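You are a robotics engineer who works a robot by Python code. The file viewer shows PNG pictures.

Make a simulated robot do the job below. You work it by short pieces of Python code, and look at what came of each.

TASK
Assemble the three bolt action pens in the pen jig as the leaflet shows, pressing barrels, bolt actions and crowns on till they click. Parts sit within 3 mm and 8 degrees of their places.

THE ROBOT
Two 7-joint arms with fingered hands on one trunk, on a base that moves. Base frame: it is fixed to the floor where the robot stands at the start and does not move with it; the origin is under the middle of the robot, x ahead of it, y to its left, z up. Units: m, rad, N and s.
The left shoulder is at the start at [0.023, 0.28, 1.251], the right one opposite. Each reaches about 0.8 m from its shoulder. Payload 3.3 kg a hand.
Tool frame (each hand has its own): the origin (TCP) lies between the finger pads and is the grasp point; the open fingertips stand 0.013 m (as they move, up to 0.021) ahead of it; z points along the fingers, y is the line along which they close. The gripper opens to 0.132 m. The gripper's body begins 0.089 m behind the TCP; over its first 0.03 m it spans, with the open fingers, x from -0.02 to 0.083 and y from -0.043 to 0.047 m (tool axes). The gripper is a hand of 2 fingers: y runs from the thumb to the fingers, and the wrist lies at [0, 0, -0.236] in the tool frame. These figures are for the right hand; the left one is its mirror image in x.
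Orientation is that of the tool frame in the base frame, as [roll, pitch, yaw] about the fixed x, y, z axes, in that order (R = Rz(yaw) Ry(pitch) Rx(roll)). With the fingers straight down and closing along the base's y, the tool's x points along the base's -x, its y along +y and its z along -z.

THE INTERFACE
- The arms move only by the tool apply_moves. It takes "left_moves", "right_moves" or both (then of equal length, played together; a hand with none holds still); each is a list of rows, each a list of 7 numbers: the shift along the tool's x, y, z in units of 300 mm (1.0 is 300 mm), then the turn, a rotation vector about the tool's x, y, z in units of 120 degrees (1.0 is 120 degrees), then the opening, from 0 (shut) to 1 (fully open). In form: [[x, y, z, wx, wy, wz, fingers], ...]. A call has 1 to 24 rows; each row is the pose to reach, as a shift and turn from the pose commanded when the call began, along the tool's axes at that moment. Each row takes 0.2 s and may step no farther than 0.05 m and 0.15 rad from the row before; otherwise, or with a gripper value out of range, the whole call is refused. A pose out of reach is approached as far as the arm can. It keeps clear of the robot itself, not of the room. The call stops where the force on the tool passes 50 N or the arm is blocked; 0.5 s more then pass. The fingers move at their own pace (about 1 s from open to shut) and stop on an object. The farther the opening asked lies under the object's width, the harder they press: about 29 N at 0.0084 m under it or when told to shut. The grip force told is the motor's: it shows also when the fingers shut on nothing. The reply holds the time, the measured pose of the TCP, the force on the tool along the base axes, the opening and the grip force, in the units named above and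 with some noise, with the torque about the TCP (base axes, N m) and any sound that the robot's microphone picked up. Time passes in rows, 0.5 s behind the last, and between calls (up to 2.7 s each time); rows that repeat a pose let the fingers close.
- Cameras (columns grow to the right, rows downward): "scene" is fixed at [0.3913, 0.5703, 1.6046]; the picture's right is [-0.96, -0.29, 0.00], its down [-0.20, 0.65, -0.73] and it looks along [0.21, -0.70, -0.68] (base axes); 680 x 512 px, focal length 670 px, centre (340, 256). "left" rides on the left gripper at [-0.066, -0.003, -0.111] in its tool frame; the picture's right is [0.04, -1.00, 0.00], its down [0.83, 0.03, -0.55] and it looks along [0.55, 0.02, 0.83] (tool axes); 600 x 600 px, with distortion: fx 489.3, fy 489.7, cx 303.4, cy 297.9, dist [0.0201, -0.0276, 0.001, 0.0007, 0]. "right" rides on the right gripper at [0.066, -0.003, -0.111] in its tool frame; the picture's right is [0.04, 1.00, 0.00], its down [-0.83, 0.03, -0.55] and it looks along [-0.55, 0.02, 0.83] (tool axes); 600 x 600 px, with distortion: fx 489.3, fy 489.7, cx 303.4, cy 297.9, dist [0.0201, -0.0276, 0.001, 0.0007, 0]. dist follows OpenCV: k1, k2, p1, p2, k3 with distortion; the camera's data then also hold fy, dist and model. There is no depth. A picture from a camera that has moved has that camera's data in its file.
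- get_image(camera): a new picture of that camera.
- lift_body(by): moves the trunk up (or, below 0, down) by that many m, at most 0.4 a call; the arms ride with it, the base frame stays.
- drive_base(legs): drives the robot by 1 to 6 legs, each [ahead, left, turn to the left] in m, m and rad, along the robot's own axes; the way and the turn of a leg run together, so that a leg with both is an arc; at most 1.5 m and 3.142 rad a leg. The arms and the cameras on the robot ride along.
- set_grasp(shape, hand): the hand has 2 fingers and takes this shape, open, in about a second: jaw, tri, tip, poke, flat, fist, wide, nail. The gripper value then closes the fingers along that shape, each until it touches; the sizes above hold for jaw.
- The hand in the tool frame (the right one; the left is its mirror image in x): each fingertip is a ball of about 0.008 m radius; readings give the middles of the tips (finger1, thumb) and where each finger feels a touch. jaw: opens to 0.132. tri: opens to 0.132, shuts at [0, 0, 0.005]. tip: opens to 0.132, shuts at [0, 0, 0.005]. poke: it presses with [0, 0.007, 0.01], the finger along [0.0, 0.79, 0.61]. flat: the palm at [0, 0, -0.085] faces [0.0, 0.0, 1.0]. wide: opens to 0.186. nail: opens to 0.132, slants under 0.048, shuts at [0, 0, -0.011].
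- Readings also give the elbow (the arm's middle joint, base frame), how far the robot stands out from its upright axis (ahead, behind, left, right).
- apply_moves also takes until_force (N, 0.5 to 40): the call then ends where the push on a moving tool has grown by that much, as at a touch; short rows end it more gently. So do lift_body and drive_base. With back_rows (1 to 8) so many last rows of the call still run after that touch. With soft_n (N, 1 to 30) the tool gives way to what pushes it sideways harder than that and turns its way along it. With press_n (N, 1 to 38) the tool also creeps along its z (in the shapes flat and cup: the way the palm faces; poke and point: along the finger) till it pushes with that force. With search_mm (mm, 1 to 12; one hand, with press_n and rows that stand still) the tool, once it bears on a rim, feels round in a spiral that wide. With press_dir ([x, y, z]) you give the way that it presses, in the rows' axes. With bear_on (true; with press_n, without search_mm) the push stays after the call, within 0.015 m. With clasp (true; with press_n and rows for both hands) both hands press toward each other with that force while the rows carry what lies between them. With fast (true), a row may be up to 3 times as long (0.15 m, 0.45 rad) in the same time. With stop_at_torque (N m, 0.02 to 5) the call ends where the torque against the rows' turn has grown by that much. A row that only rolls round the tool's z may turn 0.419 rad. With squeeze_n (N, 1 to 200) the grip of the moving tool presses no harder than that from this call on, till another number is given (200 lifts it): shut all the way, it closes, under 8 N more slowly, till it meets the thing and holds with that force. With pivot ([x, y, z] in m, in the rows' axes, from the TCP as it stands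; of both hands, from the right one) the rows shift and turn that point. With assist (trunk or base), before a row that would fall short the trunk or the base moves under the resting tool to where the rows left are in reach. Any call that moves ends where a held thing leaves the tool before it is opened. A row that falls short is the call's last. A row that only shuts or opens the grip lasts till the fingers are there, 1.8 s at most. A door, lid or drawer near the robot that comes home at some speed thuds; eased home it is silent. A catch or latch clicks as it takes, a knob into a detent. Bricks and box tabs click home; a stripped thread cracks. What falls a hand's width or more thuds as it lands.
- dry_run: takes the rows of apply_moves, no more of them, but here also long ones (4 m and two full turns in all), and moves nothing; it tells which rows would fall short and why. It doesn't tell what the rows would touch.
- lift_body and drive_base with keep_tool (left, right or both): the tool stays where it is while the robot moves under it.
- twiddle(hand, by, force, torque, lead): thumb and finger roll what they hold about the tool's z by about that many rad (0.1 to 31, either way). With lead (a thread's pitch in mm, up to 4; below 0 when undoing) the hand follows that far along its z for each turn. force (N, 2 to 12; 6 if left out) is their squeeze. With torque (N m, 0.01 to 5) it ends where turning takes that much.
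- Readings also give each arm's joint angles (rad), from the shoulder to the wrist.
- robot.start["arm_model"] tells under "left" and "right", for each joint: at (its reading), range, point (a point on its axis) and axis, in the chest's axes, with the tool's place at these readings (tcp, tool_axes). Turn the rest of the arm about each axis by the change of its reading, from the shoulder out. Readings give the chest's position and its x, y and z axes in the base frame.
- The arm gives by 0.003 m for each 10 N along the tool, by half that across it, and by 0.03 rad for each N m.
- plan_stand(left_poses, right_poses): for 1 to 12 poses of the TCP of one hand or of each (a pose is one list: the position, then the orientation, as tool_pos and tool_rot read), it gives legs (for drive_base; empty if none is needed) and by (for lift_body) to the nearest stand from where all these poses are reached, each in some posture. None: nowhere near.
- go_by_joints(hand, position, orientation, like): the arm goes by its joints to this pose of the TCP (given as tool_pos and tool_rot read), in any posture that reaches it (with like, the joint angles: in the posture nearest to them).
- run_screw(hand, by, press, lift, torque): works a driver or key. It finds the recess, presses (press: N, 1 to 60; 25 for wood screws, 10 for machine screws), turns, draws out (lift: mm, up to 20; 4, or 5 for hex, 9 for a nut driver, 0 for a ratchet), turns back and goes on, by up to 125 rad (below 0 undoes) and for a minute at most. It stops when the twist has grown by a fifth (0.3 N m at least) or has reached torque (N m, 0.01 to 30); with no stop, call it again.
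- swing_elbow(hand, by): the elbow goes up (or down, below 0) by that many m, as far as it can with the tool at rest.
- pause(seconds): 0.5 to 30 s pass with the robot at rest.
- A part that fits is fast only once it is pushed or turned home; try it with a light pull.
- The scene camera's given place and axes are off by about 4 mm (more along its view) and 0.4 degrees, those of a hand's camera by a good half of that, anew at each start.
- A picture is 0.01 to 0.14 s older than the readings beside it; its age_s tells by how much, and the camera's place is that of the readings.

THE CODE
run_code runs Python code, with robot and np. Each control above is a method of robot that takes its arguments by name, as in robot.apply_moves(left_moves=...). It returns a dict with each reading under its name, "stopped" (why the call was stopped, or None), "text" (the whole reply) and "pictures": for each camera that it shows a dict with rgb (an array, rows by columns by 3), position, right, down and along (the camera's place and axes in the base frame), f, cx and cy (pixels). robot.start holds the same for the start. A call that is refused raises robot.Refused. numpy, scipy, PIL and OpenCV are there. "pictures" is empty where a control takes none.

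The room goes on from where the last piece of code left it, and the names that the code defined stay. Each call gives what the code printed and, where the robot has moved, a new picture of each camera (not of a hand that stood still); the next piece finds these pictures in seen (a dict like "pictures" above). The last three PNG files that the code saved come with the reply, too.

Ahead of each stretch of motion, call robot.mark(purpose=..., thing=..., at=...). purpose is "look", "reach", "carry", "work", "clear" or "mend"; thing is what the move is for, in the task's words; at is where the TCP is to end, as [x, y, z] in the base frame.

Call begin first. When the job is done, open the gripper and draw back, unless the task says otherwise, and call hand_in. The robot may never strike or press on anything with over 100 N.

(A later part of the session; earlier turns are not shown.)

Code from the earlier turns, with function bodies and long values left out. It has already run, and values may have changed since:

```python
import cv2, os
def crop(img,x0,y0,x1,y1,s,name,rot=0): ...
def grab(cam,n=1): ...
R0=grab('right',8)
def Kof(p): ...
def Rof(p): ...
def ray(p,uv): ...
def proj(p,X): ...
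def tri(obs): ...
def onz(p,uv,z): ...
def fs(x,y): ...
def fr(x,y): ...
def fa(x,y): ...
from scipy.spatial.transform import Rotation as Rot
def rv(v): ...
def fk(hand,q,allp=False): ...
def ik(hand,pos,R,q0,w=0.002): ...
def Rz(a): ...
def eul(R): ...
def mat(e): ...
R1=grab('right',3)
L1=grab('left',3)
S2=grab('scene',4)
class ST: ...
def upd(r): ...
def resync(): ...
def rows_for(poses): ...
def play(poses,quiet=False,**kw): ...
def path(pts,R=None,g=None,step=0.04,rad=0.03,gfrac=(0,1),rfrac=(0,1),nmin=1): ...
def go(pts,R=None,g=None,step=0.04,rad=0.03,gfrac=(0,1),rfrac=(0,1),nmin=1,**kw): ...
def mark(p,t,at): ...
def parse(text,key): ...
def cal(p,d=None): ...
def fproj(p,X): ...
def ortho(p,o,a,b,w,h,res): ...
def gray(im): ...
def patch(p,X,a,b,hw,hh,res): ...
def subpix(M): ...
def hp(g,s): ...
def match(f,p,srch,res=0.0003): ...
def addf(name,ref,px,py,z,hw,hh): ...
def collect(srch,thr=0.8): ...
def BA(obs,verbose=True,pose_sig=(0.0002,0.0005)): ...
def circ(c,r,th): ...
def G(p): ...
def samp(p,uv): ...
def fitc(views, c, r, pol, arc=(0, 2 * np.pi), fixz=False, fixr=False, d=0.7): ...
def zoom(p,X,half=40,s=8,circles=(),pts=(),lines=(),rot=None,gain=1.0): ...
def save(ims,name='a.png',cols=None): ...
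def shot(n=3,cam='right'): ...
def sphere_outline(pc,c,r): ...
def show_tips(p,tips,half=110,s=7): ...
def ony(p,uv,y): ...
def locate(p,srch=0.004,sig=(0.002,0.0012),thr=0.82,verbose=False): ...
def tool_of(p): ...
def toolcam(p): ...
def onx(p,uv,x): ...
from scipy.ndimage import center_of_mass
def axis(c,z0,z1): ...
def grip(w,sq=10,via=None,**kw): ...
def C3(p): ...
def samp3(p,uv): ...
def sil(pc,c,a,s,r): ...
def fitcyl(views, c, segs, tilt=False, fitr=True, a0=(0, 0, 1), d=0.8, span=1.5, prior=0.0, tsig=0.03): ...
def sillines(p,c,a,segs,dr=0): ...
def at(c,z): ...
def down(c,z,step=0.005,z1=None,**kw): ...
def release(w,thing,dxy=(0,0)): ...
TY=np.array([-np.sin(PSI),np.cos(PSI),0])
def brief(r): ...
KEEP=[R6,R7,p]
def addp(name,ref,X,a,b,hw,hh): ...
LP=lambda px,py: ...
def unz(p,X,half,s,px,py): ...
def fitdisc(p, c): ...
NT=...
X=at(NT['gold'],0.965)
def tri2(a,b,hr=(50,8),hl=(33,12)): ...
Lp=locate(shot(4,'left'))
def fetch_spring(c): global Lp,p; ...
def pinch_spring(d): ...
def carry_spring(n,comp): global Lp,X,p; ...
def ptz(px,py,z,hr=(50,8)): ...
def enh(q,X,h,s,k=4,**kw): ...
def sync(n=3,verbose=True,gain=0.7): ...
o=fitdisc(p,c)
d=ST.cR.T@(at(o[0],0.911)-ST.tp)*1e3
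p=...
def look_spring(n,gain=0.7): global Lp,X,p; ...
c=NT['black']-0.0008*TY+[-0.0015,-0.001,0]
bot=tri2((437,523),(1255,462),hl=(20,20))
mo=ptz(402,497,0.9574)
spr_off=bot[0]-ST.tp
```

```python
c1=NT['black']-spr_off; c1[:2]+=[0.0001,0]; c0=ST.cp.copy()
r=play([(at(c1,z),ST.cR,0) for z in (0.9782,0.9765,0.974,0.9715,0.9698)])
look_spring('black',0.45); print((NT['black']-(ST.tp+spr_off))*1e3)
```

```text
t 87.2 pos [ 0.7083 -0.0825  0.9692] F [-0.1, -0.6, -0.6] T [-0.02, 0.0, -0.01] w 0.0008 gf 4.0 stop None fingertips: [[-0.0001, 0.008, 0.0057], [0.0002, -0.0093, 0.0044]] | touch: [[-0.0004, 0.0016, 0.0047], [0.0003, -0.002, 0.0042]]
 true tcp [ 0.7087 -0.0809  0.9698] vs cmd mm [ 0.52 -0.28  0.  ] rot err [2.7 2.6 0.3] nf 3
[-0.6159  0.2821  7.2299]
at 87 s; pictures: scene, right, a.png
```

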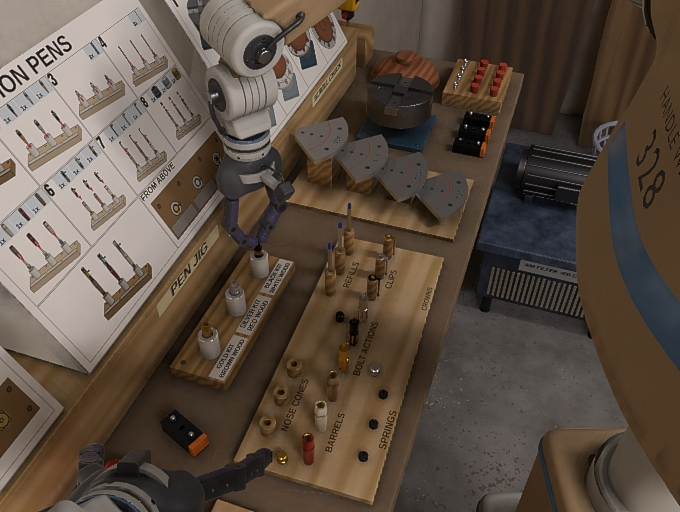

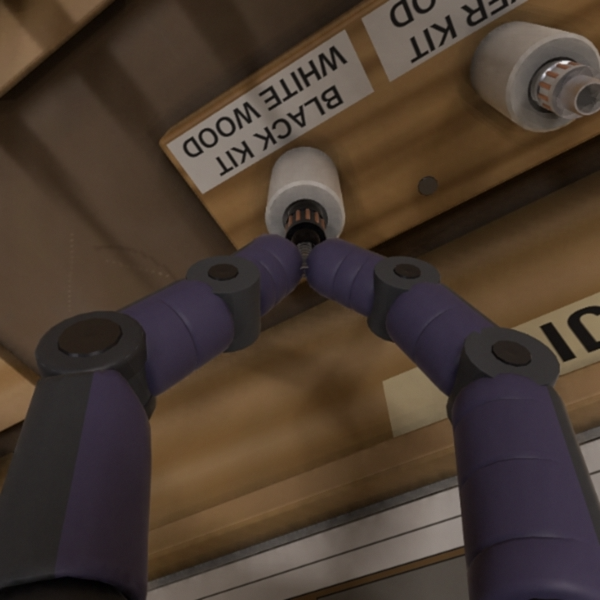

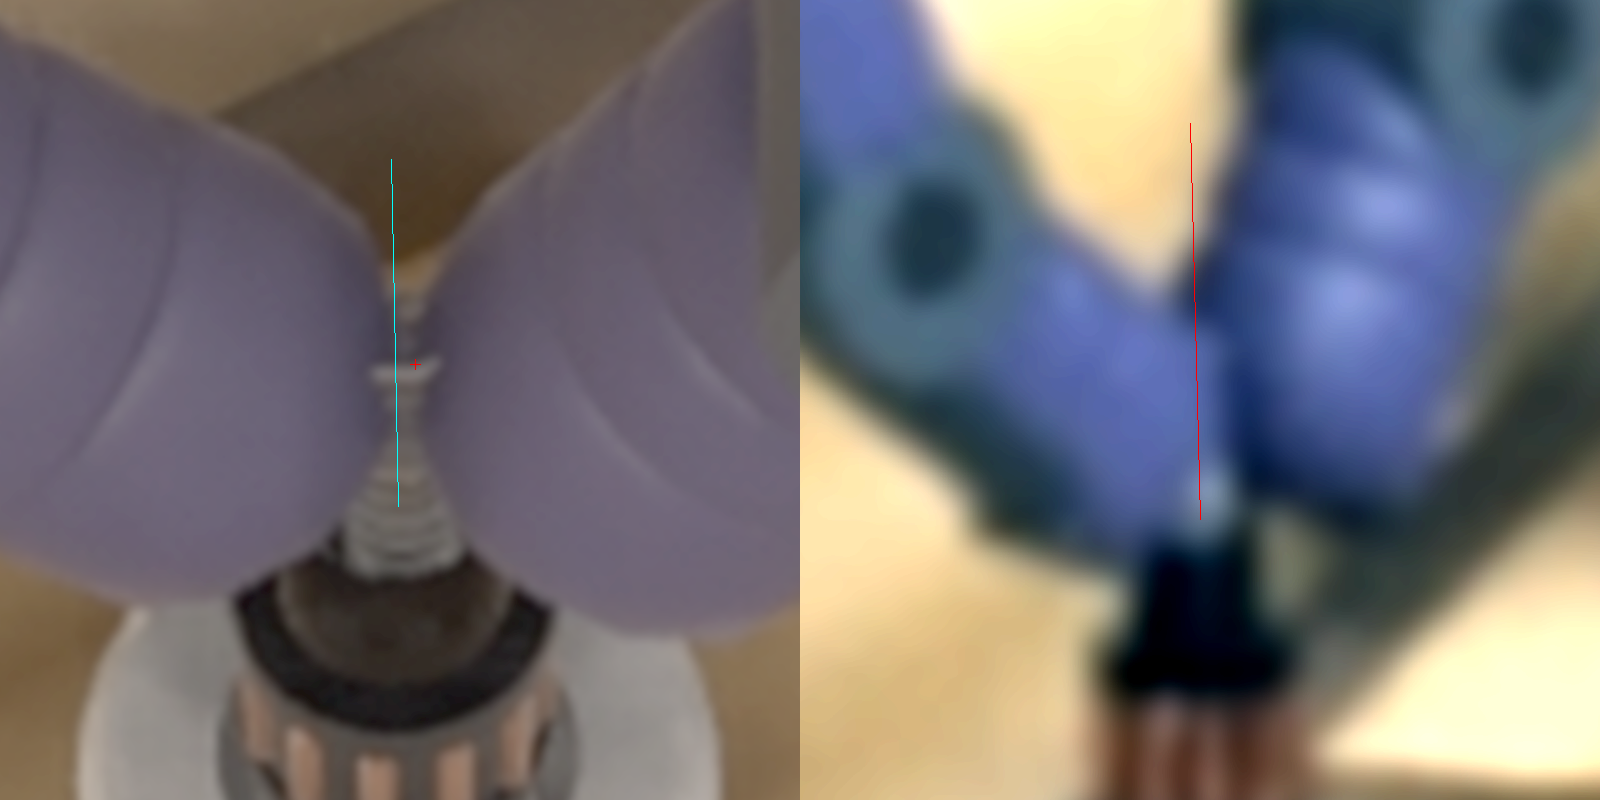

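```python
release(0.015,'spring')
p=sync(4,gain=0.3); KEEP.append(p); Lp=locate(shot(5,'left'))
R0l=locate(R0); R1l=locate(R1); L1l=locate(L1); S6=locate(S2)
REF=[]
sg=[(-0.045,-0.012,0.0029,0.0029)]
for y in (-0.0805,-0.1267,-0.173):
    o=fitcyl([R0l,L1l,S6,R1l],(0.599,y,0.988),sg,tilt=True,span=2.0); print(o); REF.append(o[0])
ims=[zoom(p,X,50,6,gain=2)]+[zoom(q,at(REF[k],0.96),h,int(300/h),pts=[REF[k]],lines=sillines(q,REF[k],(0,0,1),sg),gain=1.3) for q,k,h in [(R0l,0,50),(L1l,0,75),(L1l,1,75),(L1l,2,75),(Lp,0,50)]]
save(ims,cols=3)
```

```text
t 88.4 pos [ 0.7084 -0.0826  0.9693] F [0.3, 0.3, 0.7] T [-0.03, 0.04, -0.04] w 0.0143 gf 0.0 stop None mean force: [-0.04, -0.02, -0.22] | fingertips: [[-0.0005, 0.0157, 0.0052], [-0.0004, -0.0155, 0.0053]]
 true tcp [ 0.7087 -0.081   0.97  ] vs cmd mm [ 0.31 -0.24  0.17] rot err [ 3.1  2.  -0.5] nf 3
(array([ 0.5997, -0.08  ,  0.988 ]), array([ 0.0097, -0.0074,  0.9999]), np.float64(6.457028663147683e-05), np.float64(5.496003443146005))
(array([ 0.5987, -0.1259,  0.988 ]), array([-0.0061, -0.0005,  1.    ]), np.float64(4.2110246429197416e-05), np.float64(5.06864855606903))
(array([ 0.6028, -0.1762,  0.988 ]), array([ 0.0089, -0.0348,  0.9994]), np.float64(-0.0028698549635662223), np.float64(4.854904163299304))
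at 88 s; pictures: scene, right, a.png
```

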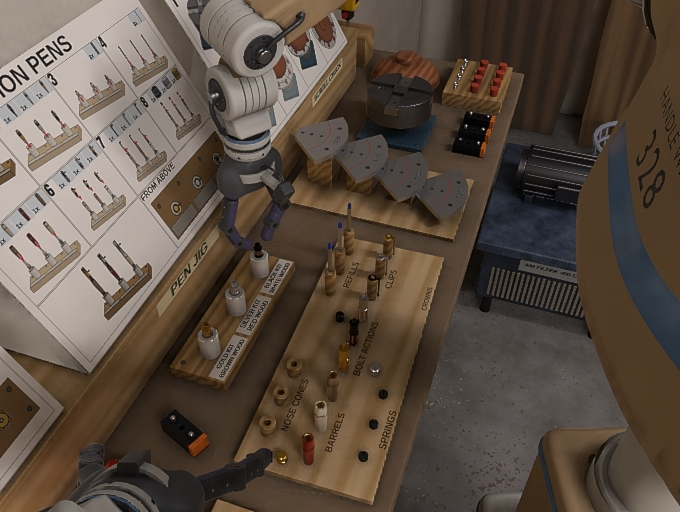

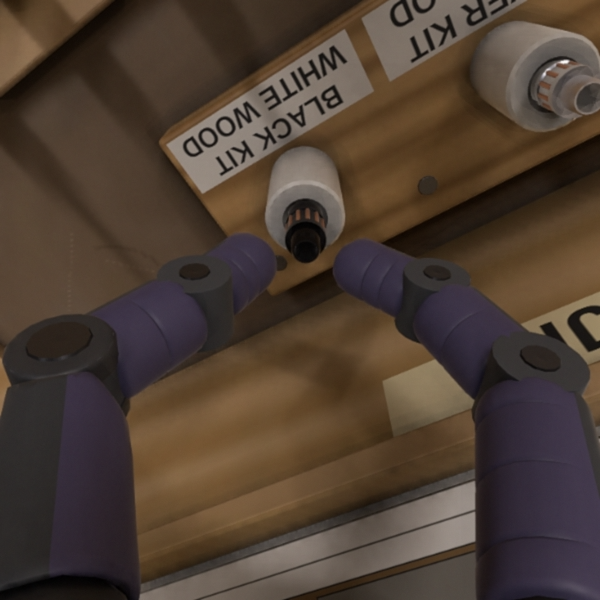

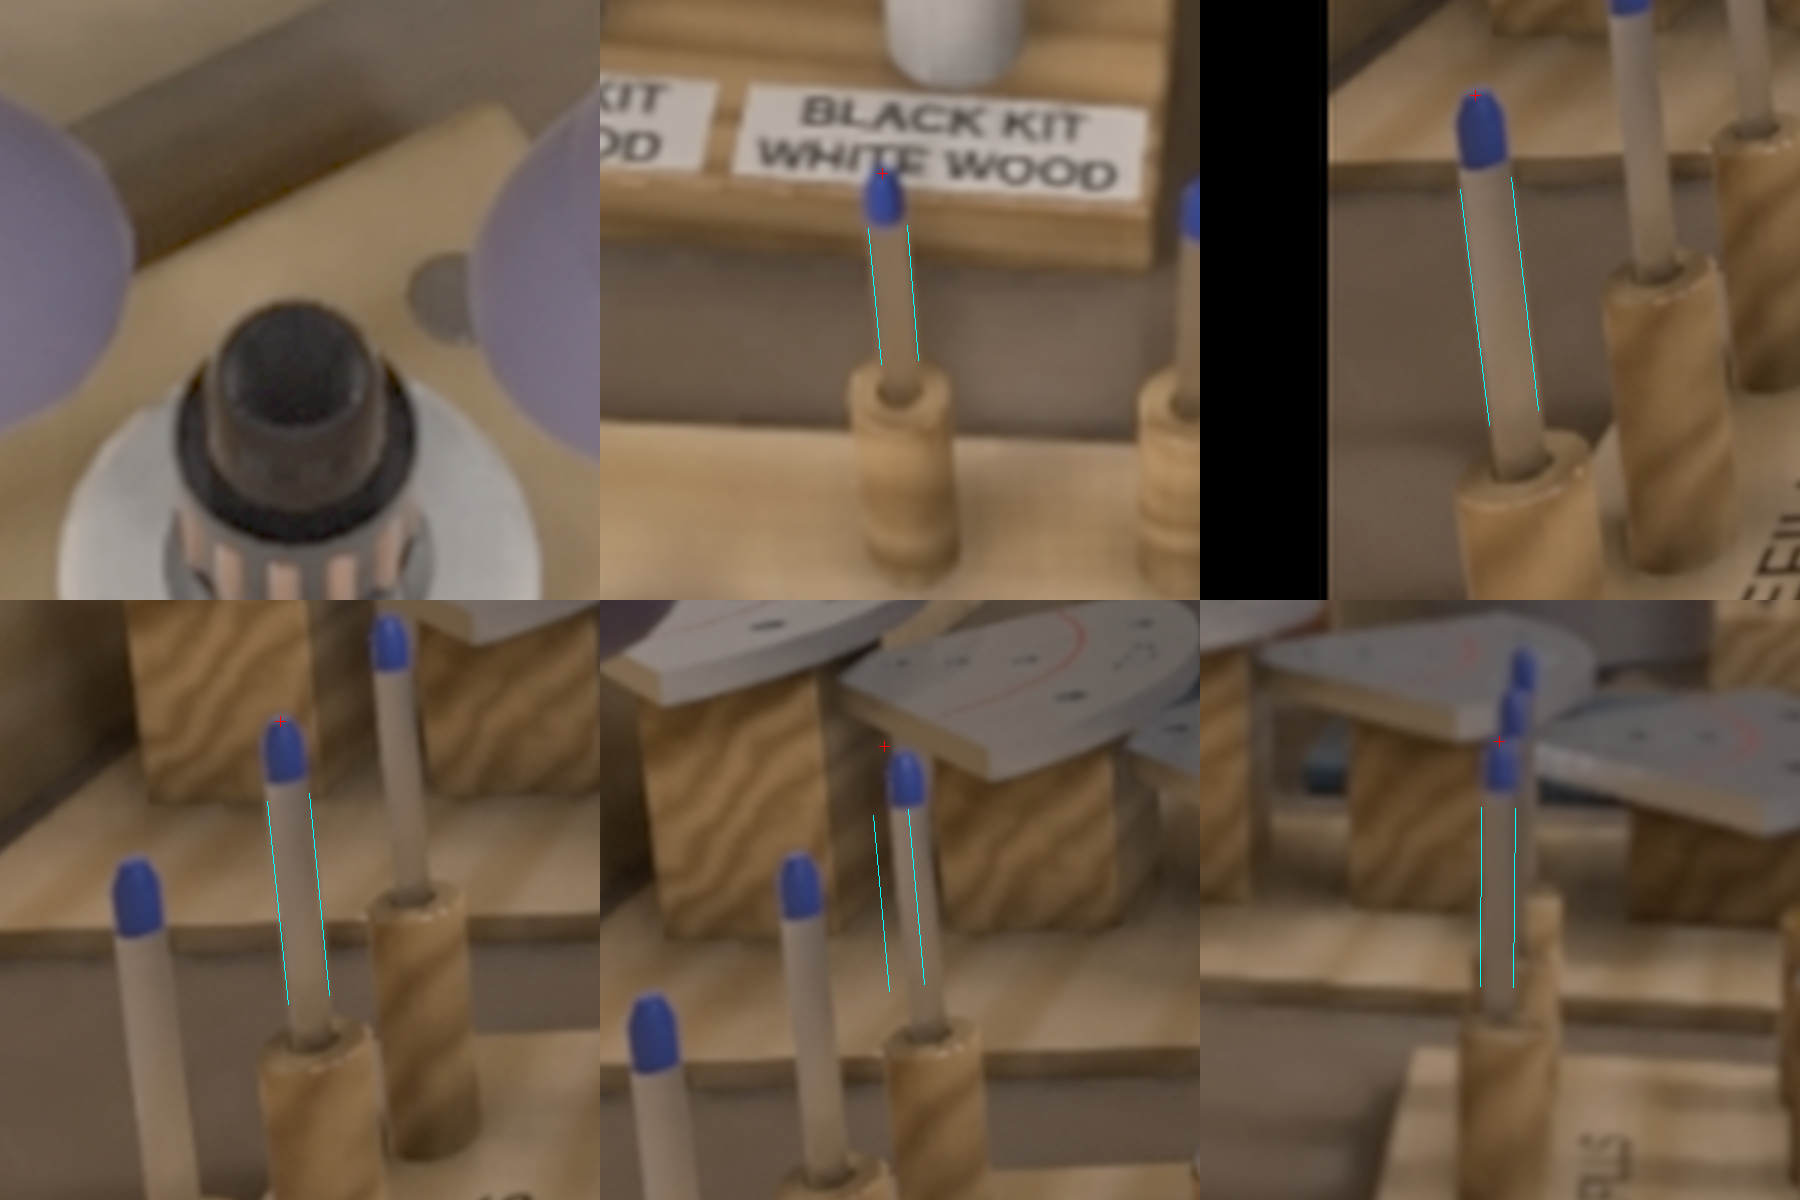

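```python
REF=[np.array([0.5994,-0.0799,0.988]),np.array([0.5988,-0.126,0.988]),np.array([0.5982,-0.172,0.988])]
sgR=[(-0.045,-0.012,0.0029,0.0029)]
def fetch_refill(c,zt=1.02):
    global p
    mark('reach','refill',at(c,0.9765))
    h=c-0.0006*TY
    go([at(ST.cp,zt),at(h,zt),at(h,1.002)],rad=0.02,nmin=8)
    p=sync(3); KEEP.append(p)
    go([at(h,0.993),at(h,0.9765)],nmin=4)
    p=sync(3,gain=0.45)
    d=ST.cR.T@(at(c,0.972)-ST.tp)*1e3; print('in tool',d)
    save([zoom(p,at(c,0.972),60,6,pts=[ST.tp-[0,0,.004],c],lines=sillines(p,c,(0,0,1),sgR),gain=1.4)],'b.png')
    return d
d=fetch_refill(REF[0])
```

```text
t 90.4 pos [ 0.5992 -0.0806  1.0013] F [-1.1, -0.4, 0.1] T [0.03, 0.01, 0.0] w 0.0143 gf 0.2 stop None fingertips: [[-0.0005, 0.0157, 0.0052], [-0.0004, -0.0155, 0.0053]]
 true tcp [ 0.5996 -0.0795  1.0021] vs cmd mm [0.59 0.85 0.12] rot err [ 1.2  2.3 -0.1] nf 4
t 91.7 pos [ 0.599  -0.0828  0.9758] F [-0.2, 0.4, 0.2] T [0.0, 0.0, 0.02] w 0.0143 gf 0.0 stop None fingertips: [[-0.0005, 0.0157, 0.0052], [-0.0004, -0.0155, 0.0053]]
 true tcp [ 0.5993 -0.082   0.976 ] vs cmd mm [ 0.2  -1.56 -0.49] rot err [1.4 2.5 0.4] nf 4
in tool [1.0691 1.7377 4.0211]
at 92 s; pictures: scene, right, b.png
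```

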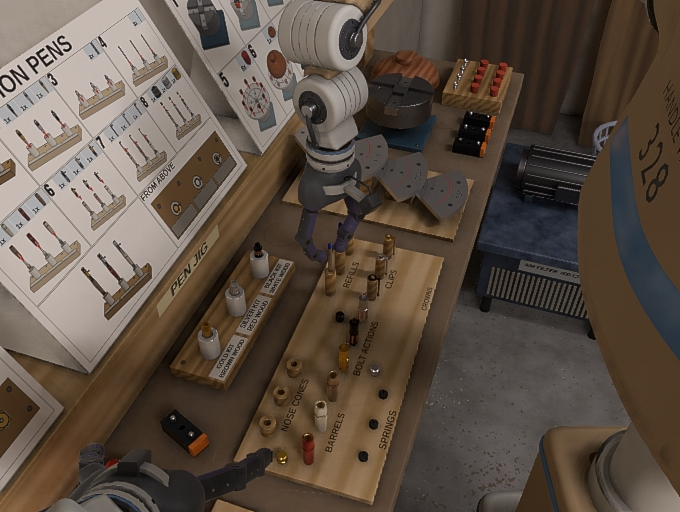

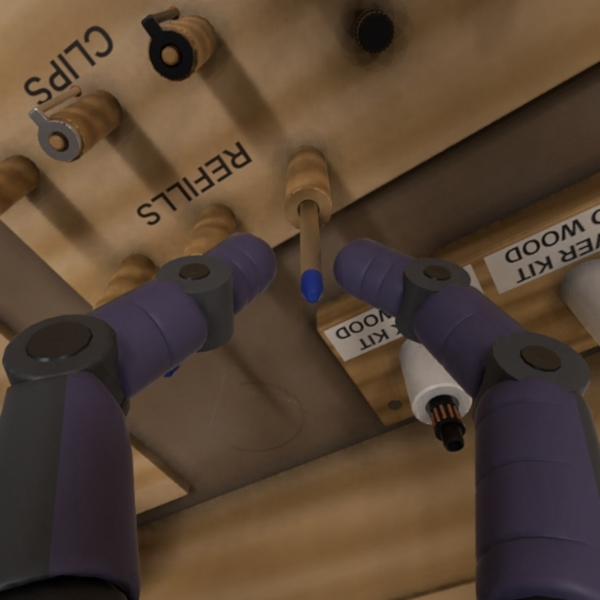

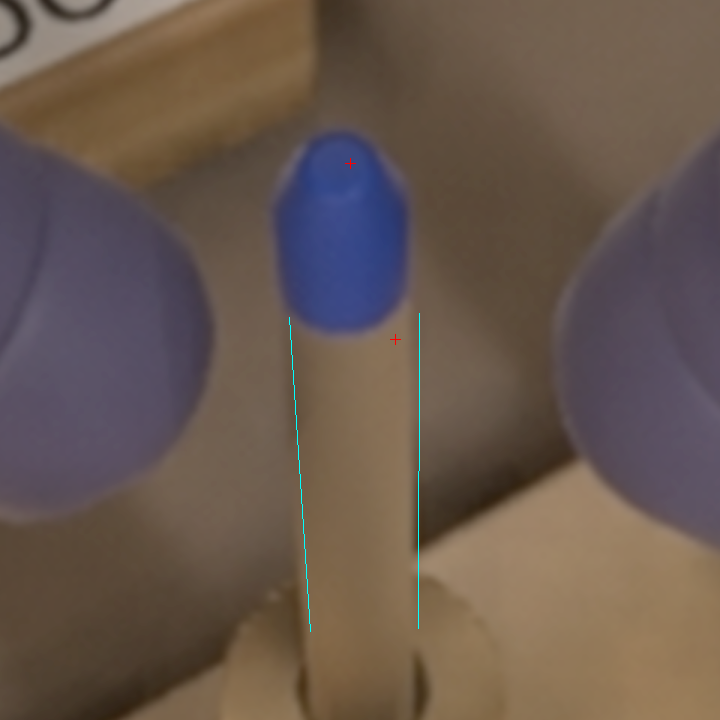

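```python
c=REF[0]+0.0004*TY
c1=at(c-0.0005*TY,0.9765)
r=play([(c1,ST.cR,ST.g),(c1,ST.cR,0.0105/0.132),(c1,ST.cR,0.0)],squeeze_n=7)
p=sync(3,gain=0.4); print(ST.cR.T@(at(c,0.972)-ST.tp)*1e3)
save([zoom(p,at(c,0.972),60,6,pts=[ST.tp-[0,0,.004],c],lines=sillines(p,c,(0,0,1),sgR),gain=1.4)],'b.png')
```

```text
t 93.4 pos [ 0.5999 -0.0817  0.9763] F [0.4, 0.4, -0.4] T [-0.01, 0.0, 0.02] w 0.0028 gf 2.9 stop None mean force: [0.25, 0.14, -0.01] | fingertips: [[0.0003, 0.0082, 0.0047], [-0.0005, -0.0092, 0.0036]] | touch: [[0.0022, 0.0028, 0.0042], [0.0025, -0.003, 0.0042]]
 true tcp [ 0.5994 -0.0804  0.9767] vs cmd mm [ 0.08 -0.47  0.18] rot err [3.5 1.1 0.5] nf 4
[0.3452 0.8098 4.6837]
at 93 s; pictures: scene, right, b.png
```

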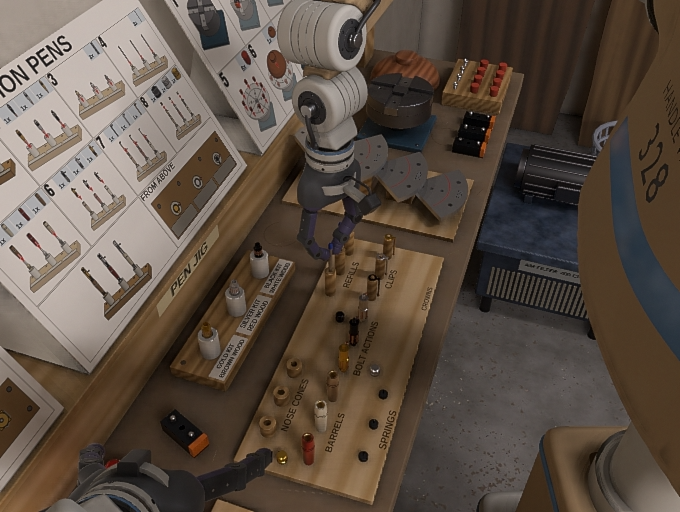

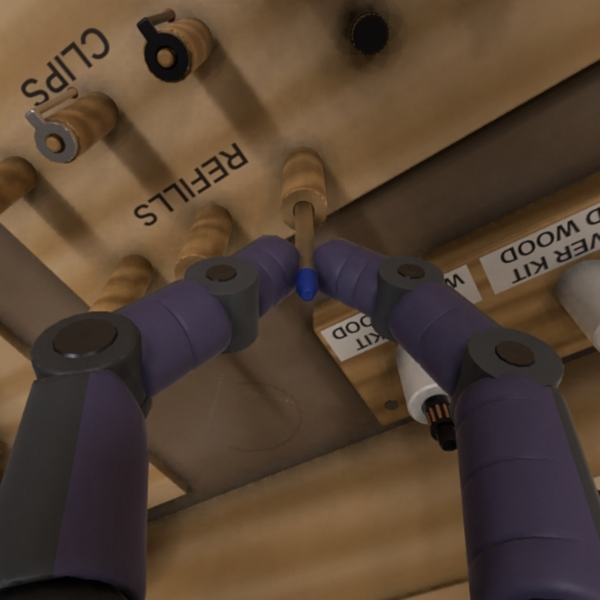

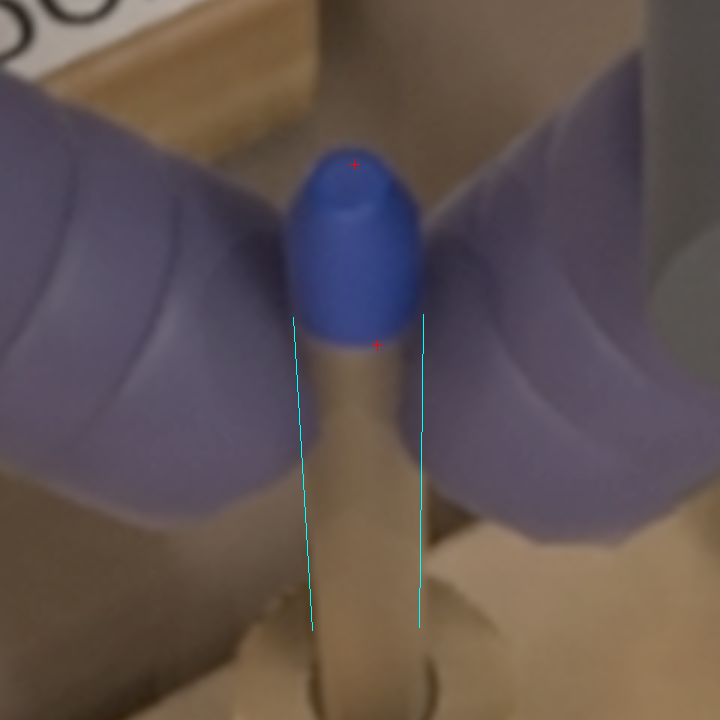

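```python
Lp=locate(shot(6,'left'),verbose=True); Sp=locate(shot(5,'scene'))
tips=[ST.tp+ST.cR@np.array(t) for t in ST.r['right_fingertips']]
def sph(q,cs,r=0.008): return [(a,b) for t in cs for o in [sphere_outline(cal(q),t,r)] for a,b in zip(o[::2],o[1::2])]
locate(p,verbose=True)
save([zoom(q,at(c,0.972),h,s_,pts=[c],lines=sph(q,tips)+sillines(q,c,(0,0,1),sgR),gain=1.5) for q,h,s_ in [(Lp,30,14),(Sp,30,14)]])
save([zoom(p,at(c,0.972),70,6,pts=[c],lines=sph(p,tips),gain=1.5)],'b.png')
```

```text
loc left ['NOSE', 'CONES', 'BARR', 'c2', 'GOLD', 'GKIT', 's0', 'fa0', 'fa1', 'fa2', 'fa3', 'fg', 'fl0', 'fl1', 'fl2', 'fl3', 'j0', 'j1', 'j2', 'jt1', 'jt2', 'n7', 'n8', 'p6', 'p7', 'p8', 'JIG'] dp [ 0.61 -0.82  0.68] dr [0.7 1.7 0.8] rms 0.11
loc right ['REFILLS', 'CLIPS', 'SKIT', 's3'] dp [-0.09  0.11 -0.06] dr [-0.7 -0.1 -0.3] rms 0.24
at 93 s; pictures: a.png, b.png
```

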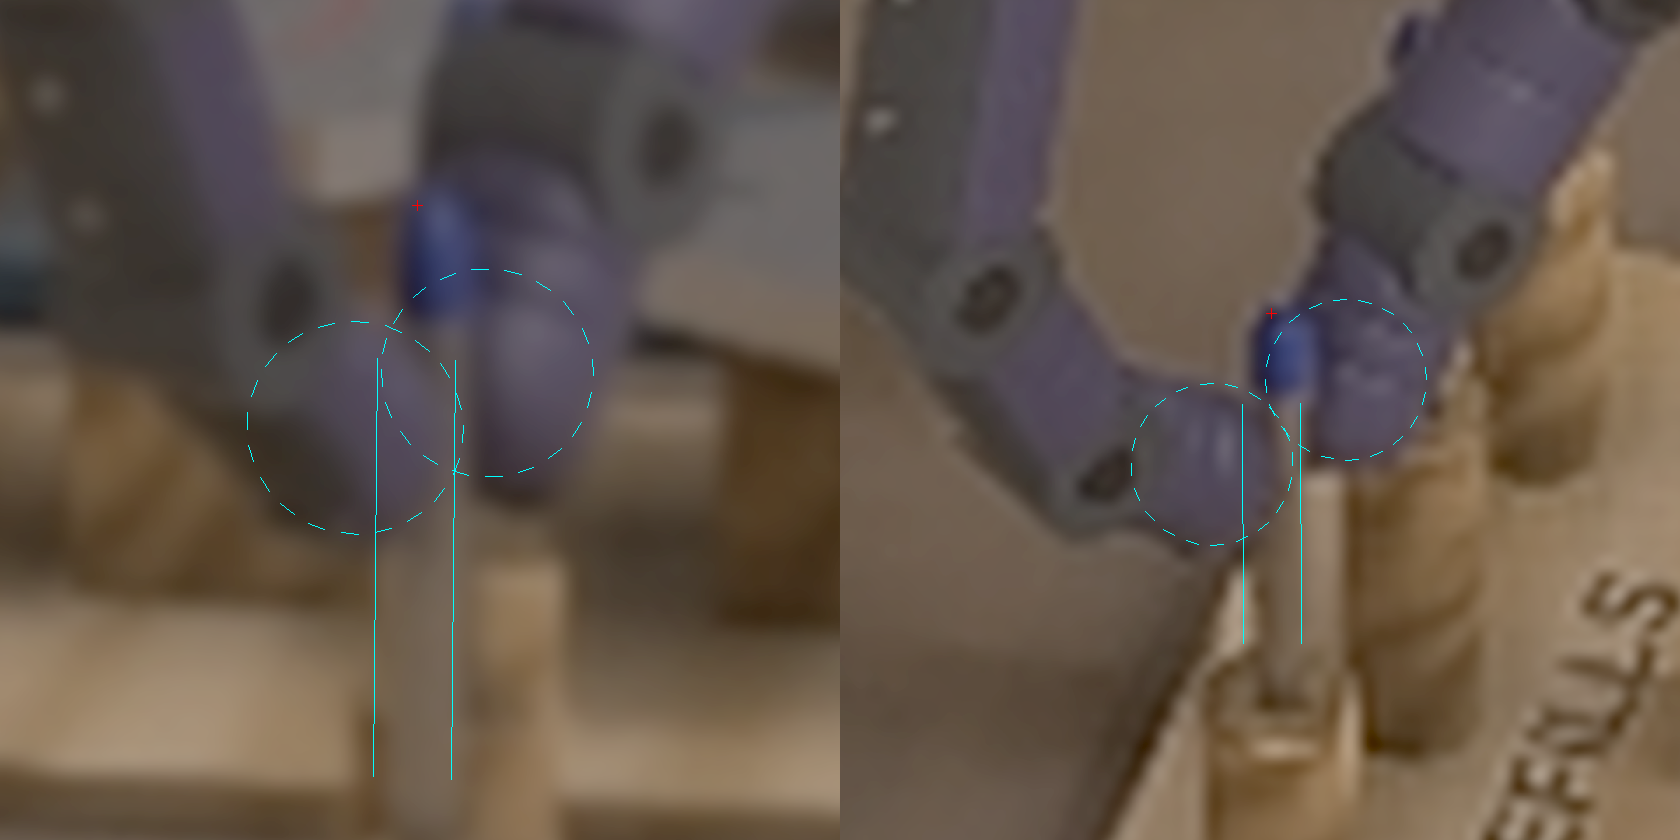

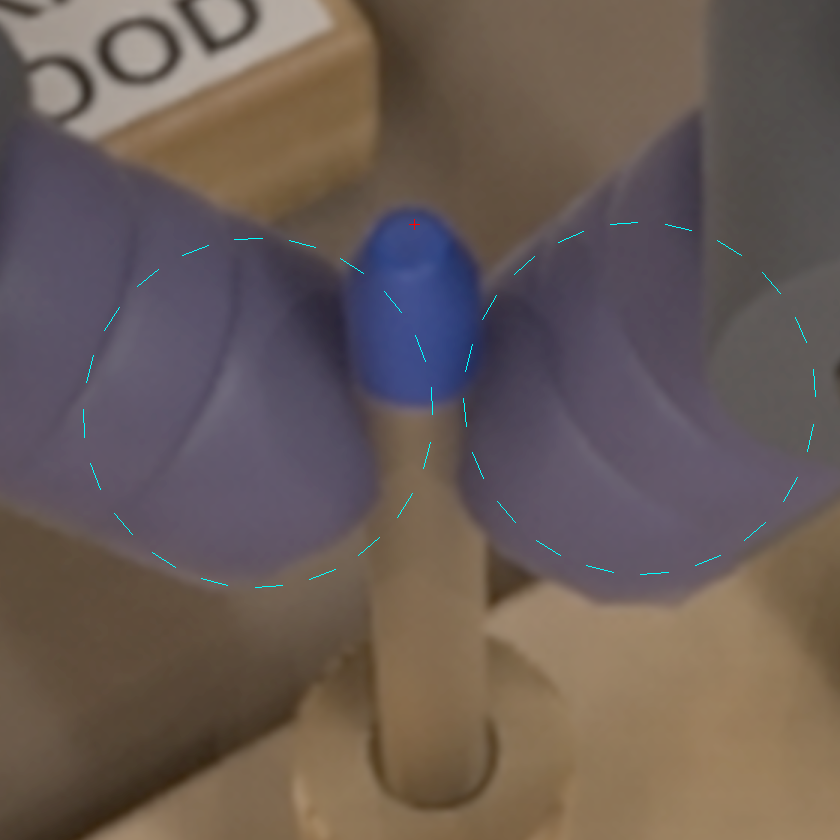

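```python
TX=ST.cR[:,0].copy()
mark('mend','refill',ST.cp+0.002*TX)
c1=ST.cp+0.0017*TX
r=play([(ST.cp,ST.cR,0.011/0.132),(c1,ST.cR,0.011/0.132)])
def bluecap(q,X,h=22):
    u=fproj(cal(q),X); x0=int(u[0])-h; y0=int(u[1])-h; im=q['rgb'][y0:y0+2*h,x0:x0+2*h].astype(float)
    w=np.clip((im[...,2]-im[...,0]-22)/20,0,1); from scipy.ndimage import label
    lb,n=label(w>0.3); k=np.argmin([np.hypot(*(np.argwhere(lb==i+1).mean(0)-h))+(1e3 if (lb==i+1).sum()<8 else 0) for i in range(n)])+1
    w*=cv2.dilate((lb==k).astype(np.uint8),np.ones((3,3),np.uint8)); j,i=center_of_mass(w); return np.array([x0+i,y0+j])
p=sync(3,gain=0.4); Lp=locate(shot(5,'left'))
cap=tri([(cal(q),bluecap(q,at(c,0.9835),h)) for q,h in ((p,26),(Lp,10))]); print(cap,'in tool',ST.cR.T@(cap[0]-ST.tp)*1e3)
tips=[ST.tp+ST.cR@np.array(t) for t in ST.r['right_fingertips']]
save([zoom(p,at(c,0.972),70,6,pts=[c,cap[0]],lines=sph(p,tips),gain=1.5),zoom(Lp,at(c,0.972),30,14,pts=[c,cap[0]],lines=sph(Lp,tips)+sillines(Lp,c,(0,0,1),sgR),gain=1.5)],'b.png')
```

```text
t 94.8 pos [ 0.5978 -0.0803  0.9753] F [0.0, -0.5, 0.7] T [0.0, -0.01, 0.02] w 0.0103 gf 0.0 stop None fingertips: [[-0.0007, 0.0136, 0.0045], [0.0008, -0.014, 0.0053]]
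 true tcp [ 0.5982 -0.0793  0.9759] vs cmd mm [ 0.23 -0.08 -0.72] rot err [ 1.7  1.6 -0.6] nf 4
(array([ 0.5984, -0.0783,  0.9839]), [0.0002015217556111192, 0.0002015217556110704]) in tool [ 0.4062  0.9669 -8.0593]
at 95 s; pictures: scene, right, b.png
```

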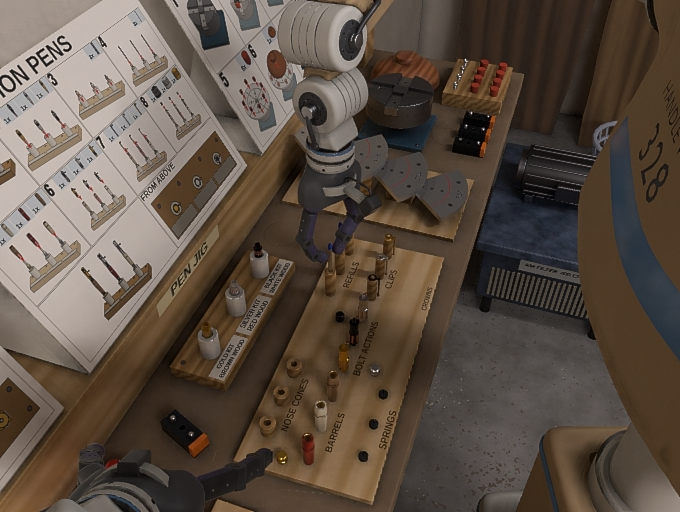

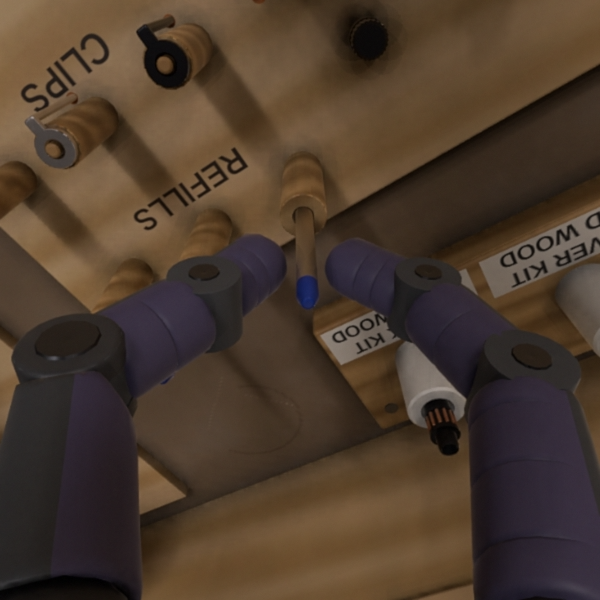

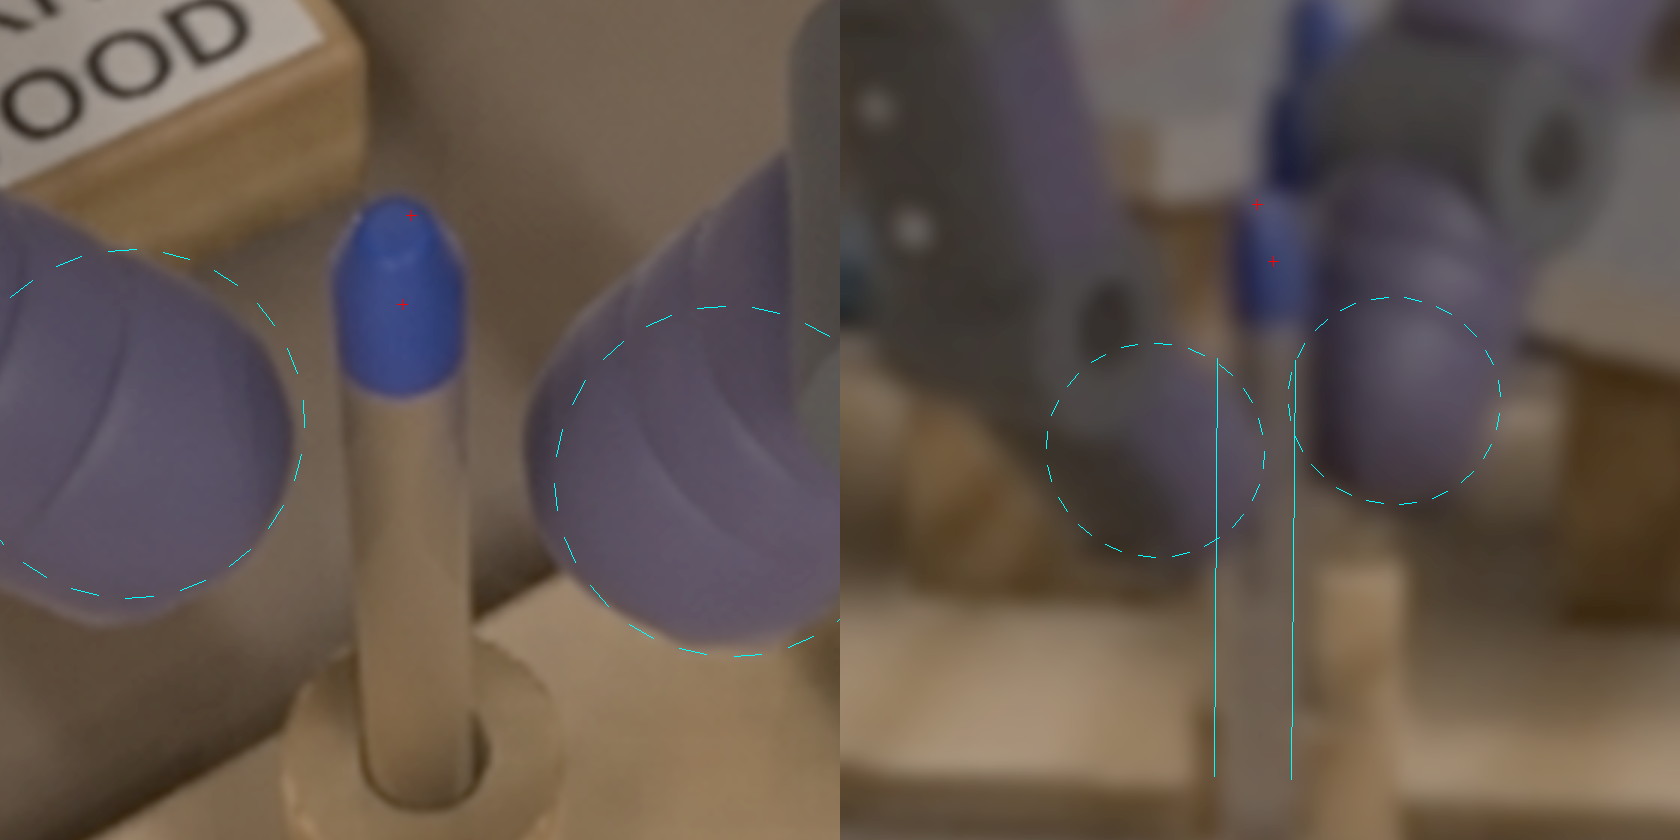

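```python
r=play([(ST.cp,ST.cR,0.0)],squeeze_n=5)
p=sync(3,gain=0.0); Lp=locate(shot(5,'left'))
cap=tri([(cal(q),bluecap(q,at(c,0.9835),h)) for q,h in ((p,26),(Lp,10))]); print(cap,'in tool',ST.cR.T@(cap[0]-ST.tp)*1e3)
```

```text
t 95.7 pos [ 0.5977 -0.0802  0.9752] F [0.0, 0.6, -0.7] T [0.02, 0.01, 0.0] w 0.0039 gf 4.6 stop None mean force: [0.01, -0.07, 0.1] | fingertips: [[-0.0006, 0.0091, 0.0055], [-0.0004, -0.0092, 0.0042]] | touch: [[-0.001, 0.0034, 0.0051], [-0.0008, -0.003, 0.0038]]
 true tcp [ 0.598  -0.0791  0.9757] vs cmd mm [-0.03  0.12 -0.57] rot err [ 2.   2.1 -0.2] nf 4
(array([ 0.5986, -0.0786,  0.9848]), [0.0002903600038741125, 0.0002903600038743899]) in tool [-0.2162  0.7486 -9.1071]
at 96 s; pictures: scene, right
```

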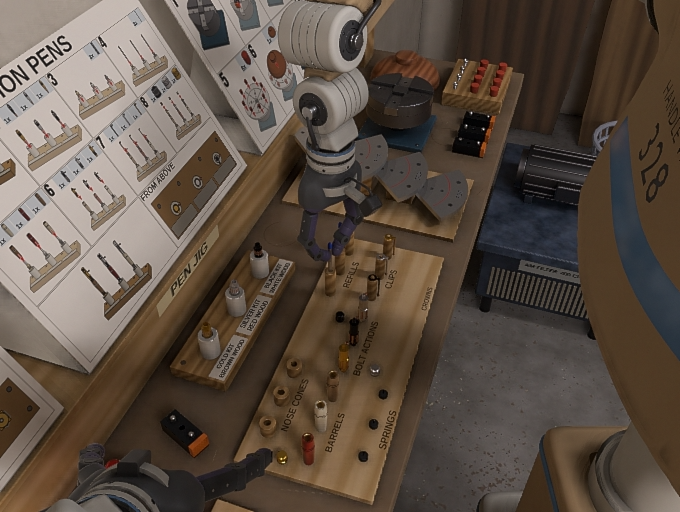

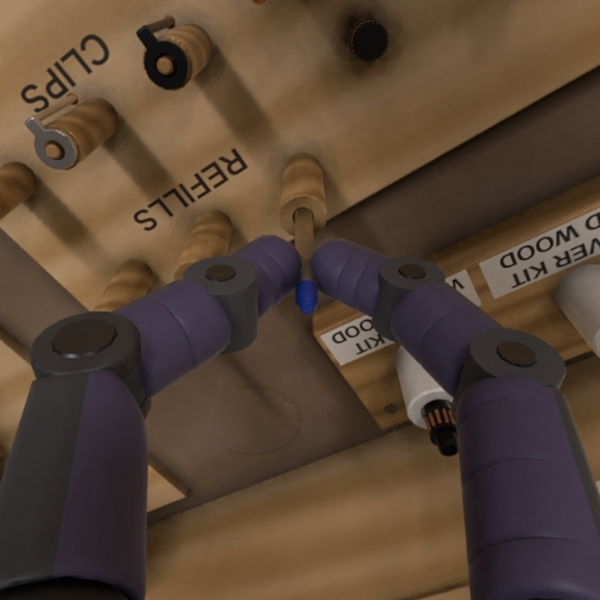

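```python
NT['gold']=np.array([0.7146,0.0810,0.9574])
def look_refill(n,gain=0.7,zc=0.968):
    global p,Lp,X
    p=sync(4,gain=gain); Lp=locate(shot(6,'left'))
    X=at(NT[n],zc)
    save([zoom(p,X,40,10,lines=axis(NT[n],0.9574,1.0),gain=1.5),zoom(Lp,X,25,16,lines=axis(NT[n],0.9574,1.0),gain=1.5)])
    save([zoom(Lp,at(NT[n],1.005),75,6,lines=axis(NT[n],0.9574,1.07),gain=1.5)],'b.png')
c=NT['gold']-0.0008*TY
mark('carry','refill',at(c,0.99))
go([at(ST.cp,1.065),at(c,1.065),at(c,1.049)],rad=0.03,step=0.03,nmin=14)
look_refill('gold')
```

```text
t 99.5 pos [0.7124 0.0799 1.0498] F [0.3, 0.1, 0.3] T [-0.01, 0.03, 0.02] w 0.0024 gf 3.1 stop None fingertips: [[-0.0006, 0.0091, 0.0055], [0.0004, -0.0087, 0.0043]] | touch: [[-0.0012, 0.0036, 0.0043], [-0.0017, -0.0034, 0.0048]]
 true tcp [0.7138 0.0809 1.0504] vs cmd mm [-0.3   0.55  1.44] rot err [ 2.3  2.1 -0.3] nf 11
at 100 s; pictures: scene, right, a.png, b.png
```

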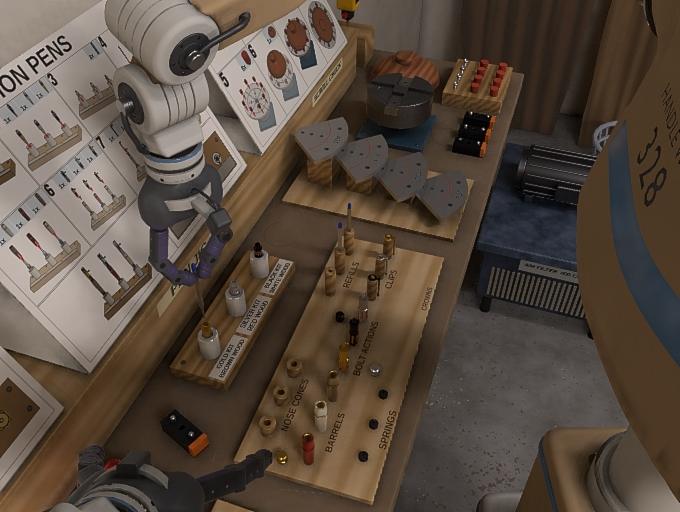

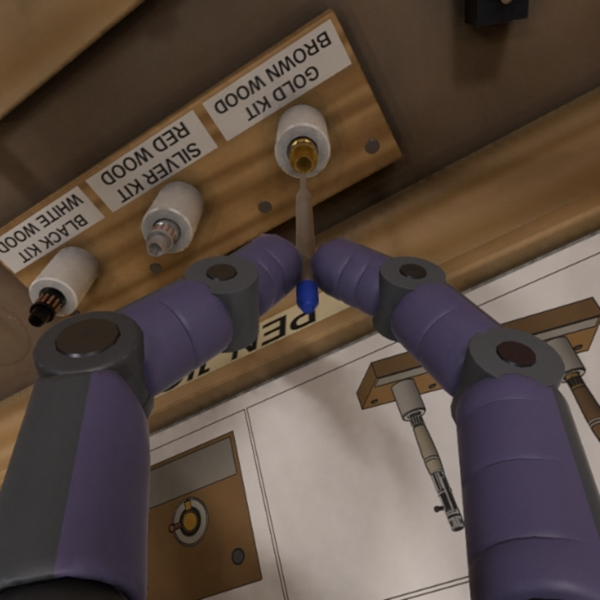

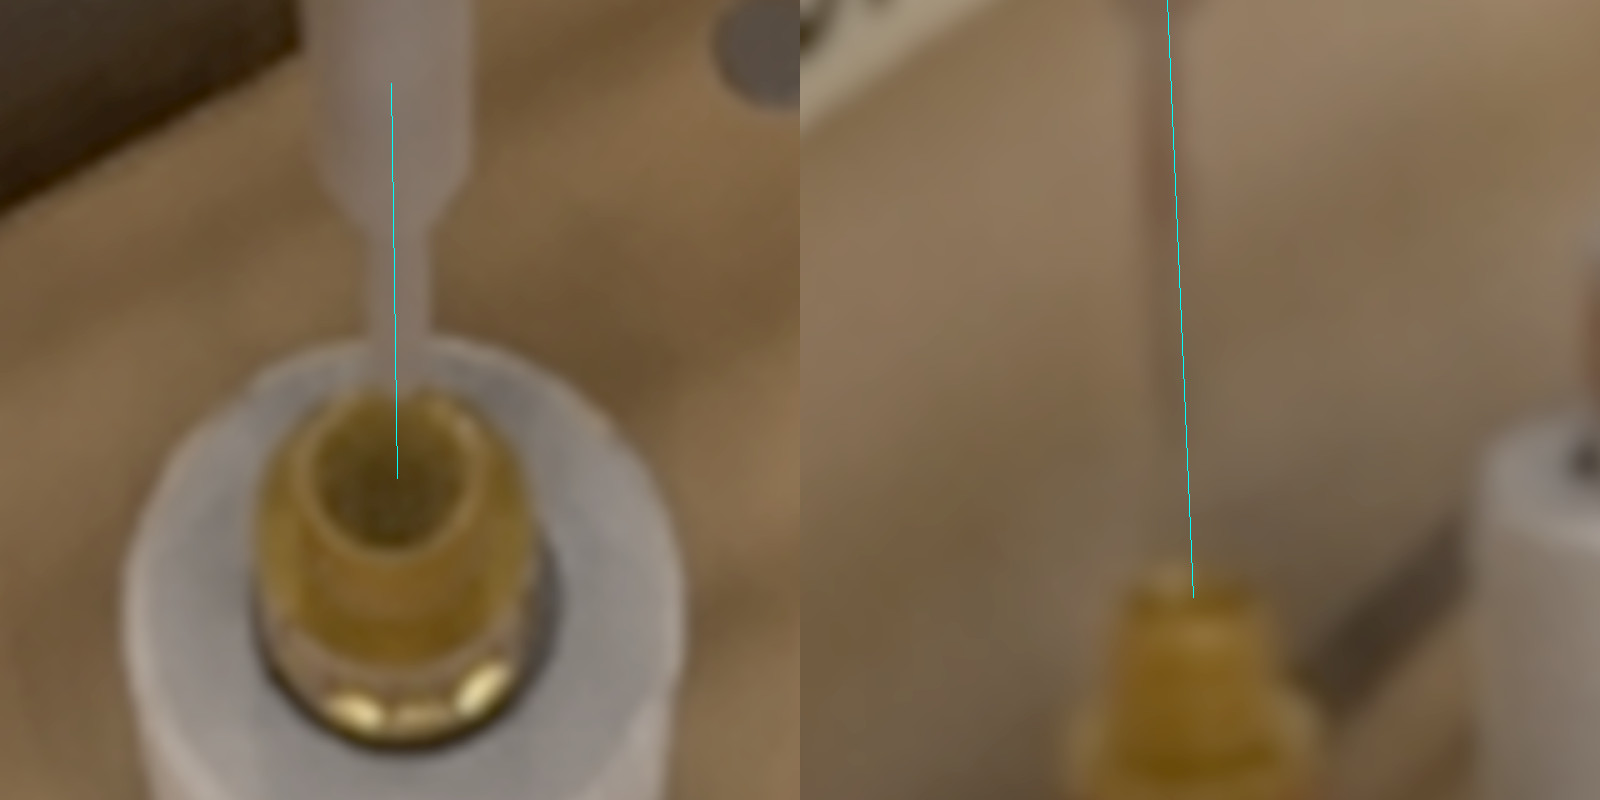

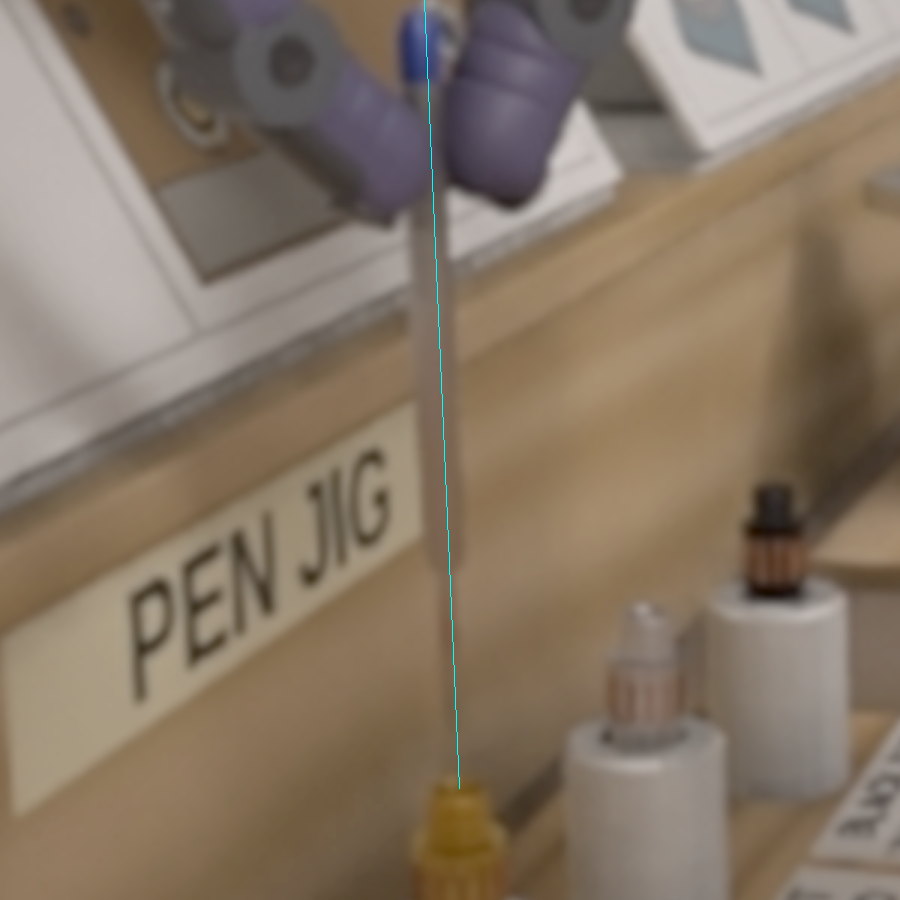

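```python
c=ST.cp.copy()
r=down(c,0.987,step=0.005,until_force=2)
look_refill('gold',gain=1.0,zc=0.975)
cap=tri([(cal(q),bluecap(q,ST.tp+[0,0,0.009],h)) for q,h in ((p,26),(Lp,10))]); print(cap,'in tool',ST.cR.T@(cap[0]-ST.tp)*1e3)
```

```text
t 101.8 pos [0.7139 0.0808 1.0121] F [-0.4, 0.0, -0.2] T [-0.02, 0.0, 0.0] w 0.0012 gf 3.7 stop stopped in row 9 (right hand): the held thing left the tool; the commanded pose is now the measured one fingertips: [[0.0, 0.007, 0.0041], [0.0, -0.0076, 0.0036]]
 true tcp [0.7137 0.0809 1.0126] vs cmd mm [-0.18  0.11  0.49] rot err [-0.9 -1.7  1.5] nf 9
Traceback (most recent call last):
  File "code64", line 5, in <module>
    cap=tri([(cal(q),bluecap(q,ST.tp+[0,0,0.009],h)) for q,h in ((p,26),(Lp,10))]); print(cap,'in tool',ST.cR.T@(cap[0]-ST.tp)*1e3)
                     ~~~~~~~^^^^^^^^^^^^^^^^^^^^^^^
  File "code61", line 9, in bluecap
    lb,n=label(w>0.3); k=np.argmin([np.hypot(*(np.argwhere(lb==i+1).mean(0)-h))+(1e3 if (lb==i+1).sum()<8 else 0) for i in range(n)])+1
                         ~~~~~~~~~^^^^^^^^^^^^^^^^^^^^^^^^^^^^^^^^^^^^^^^^^^^^^^^^^^^^^^^^^^^^^^^^^^^^^^^^^^^^^^^^^^^^^^^^^^^^^^^^^^^
ValueError: attempt to get argmin of an empty sequence
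at 102 s; pictures: scene, right, a.png, b.png
```

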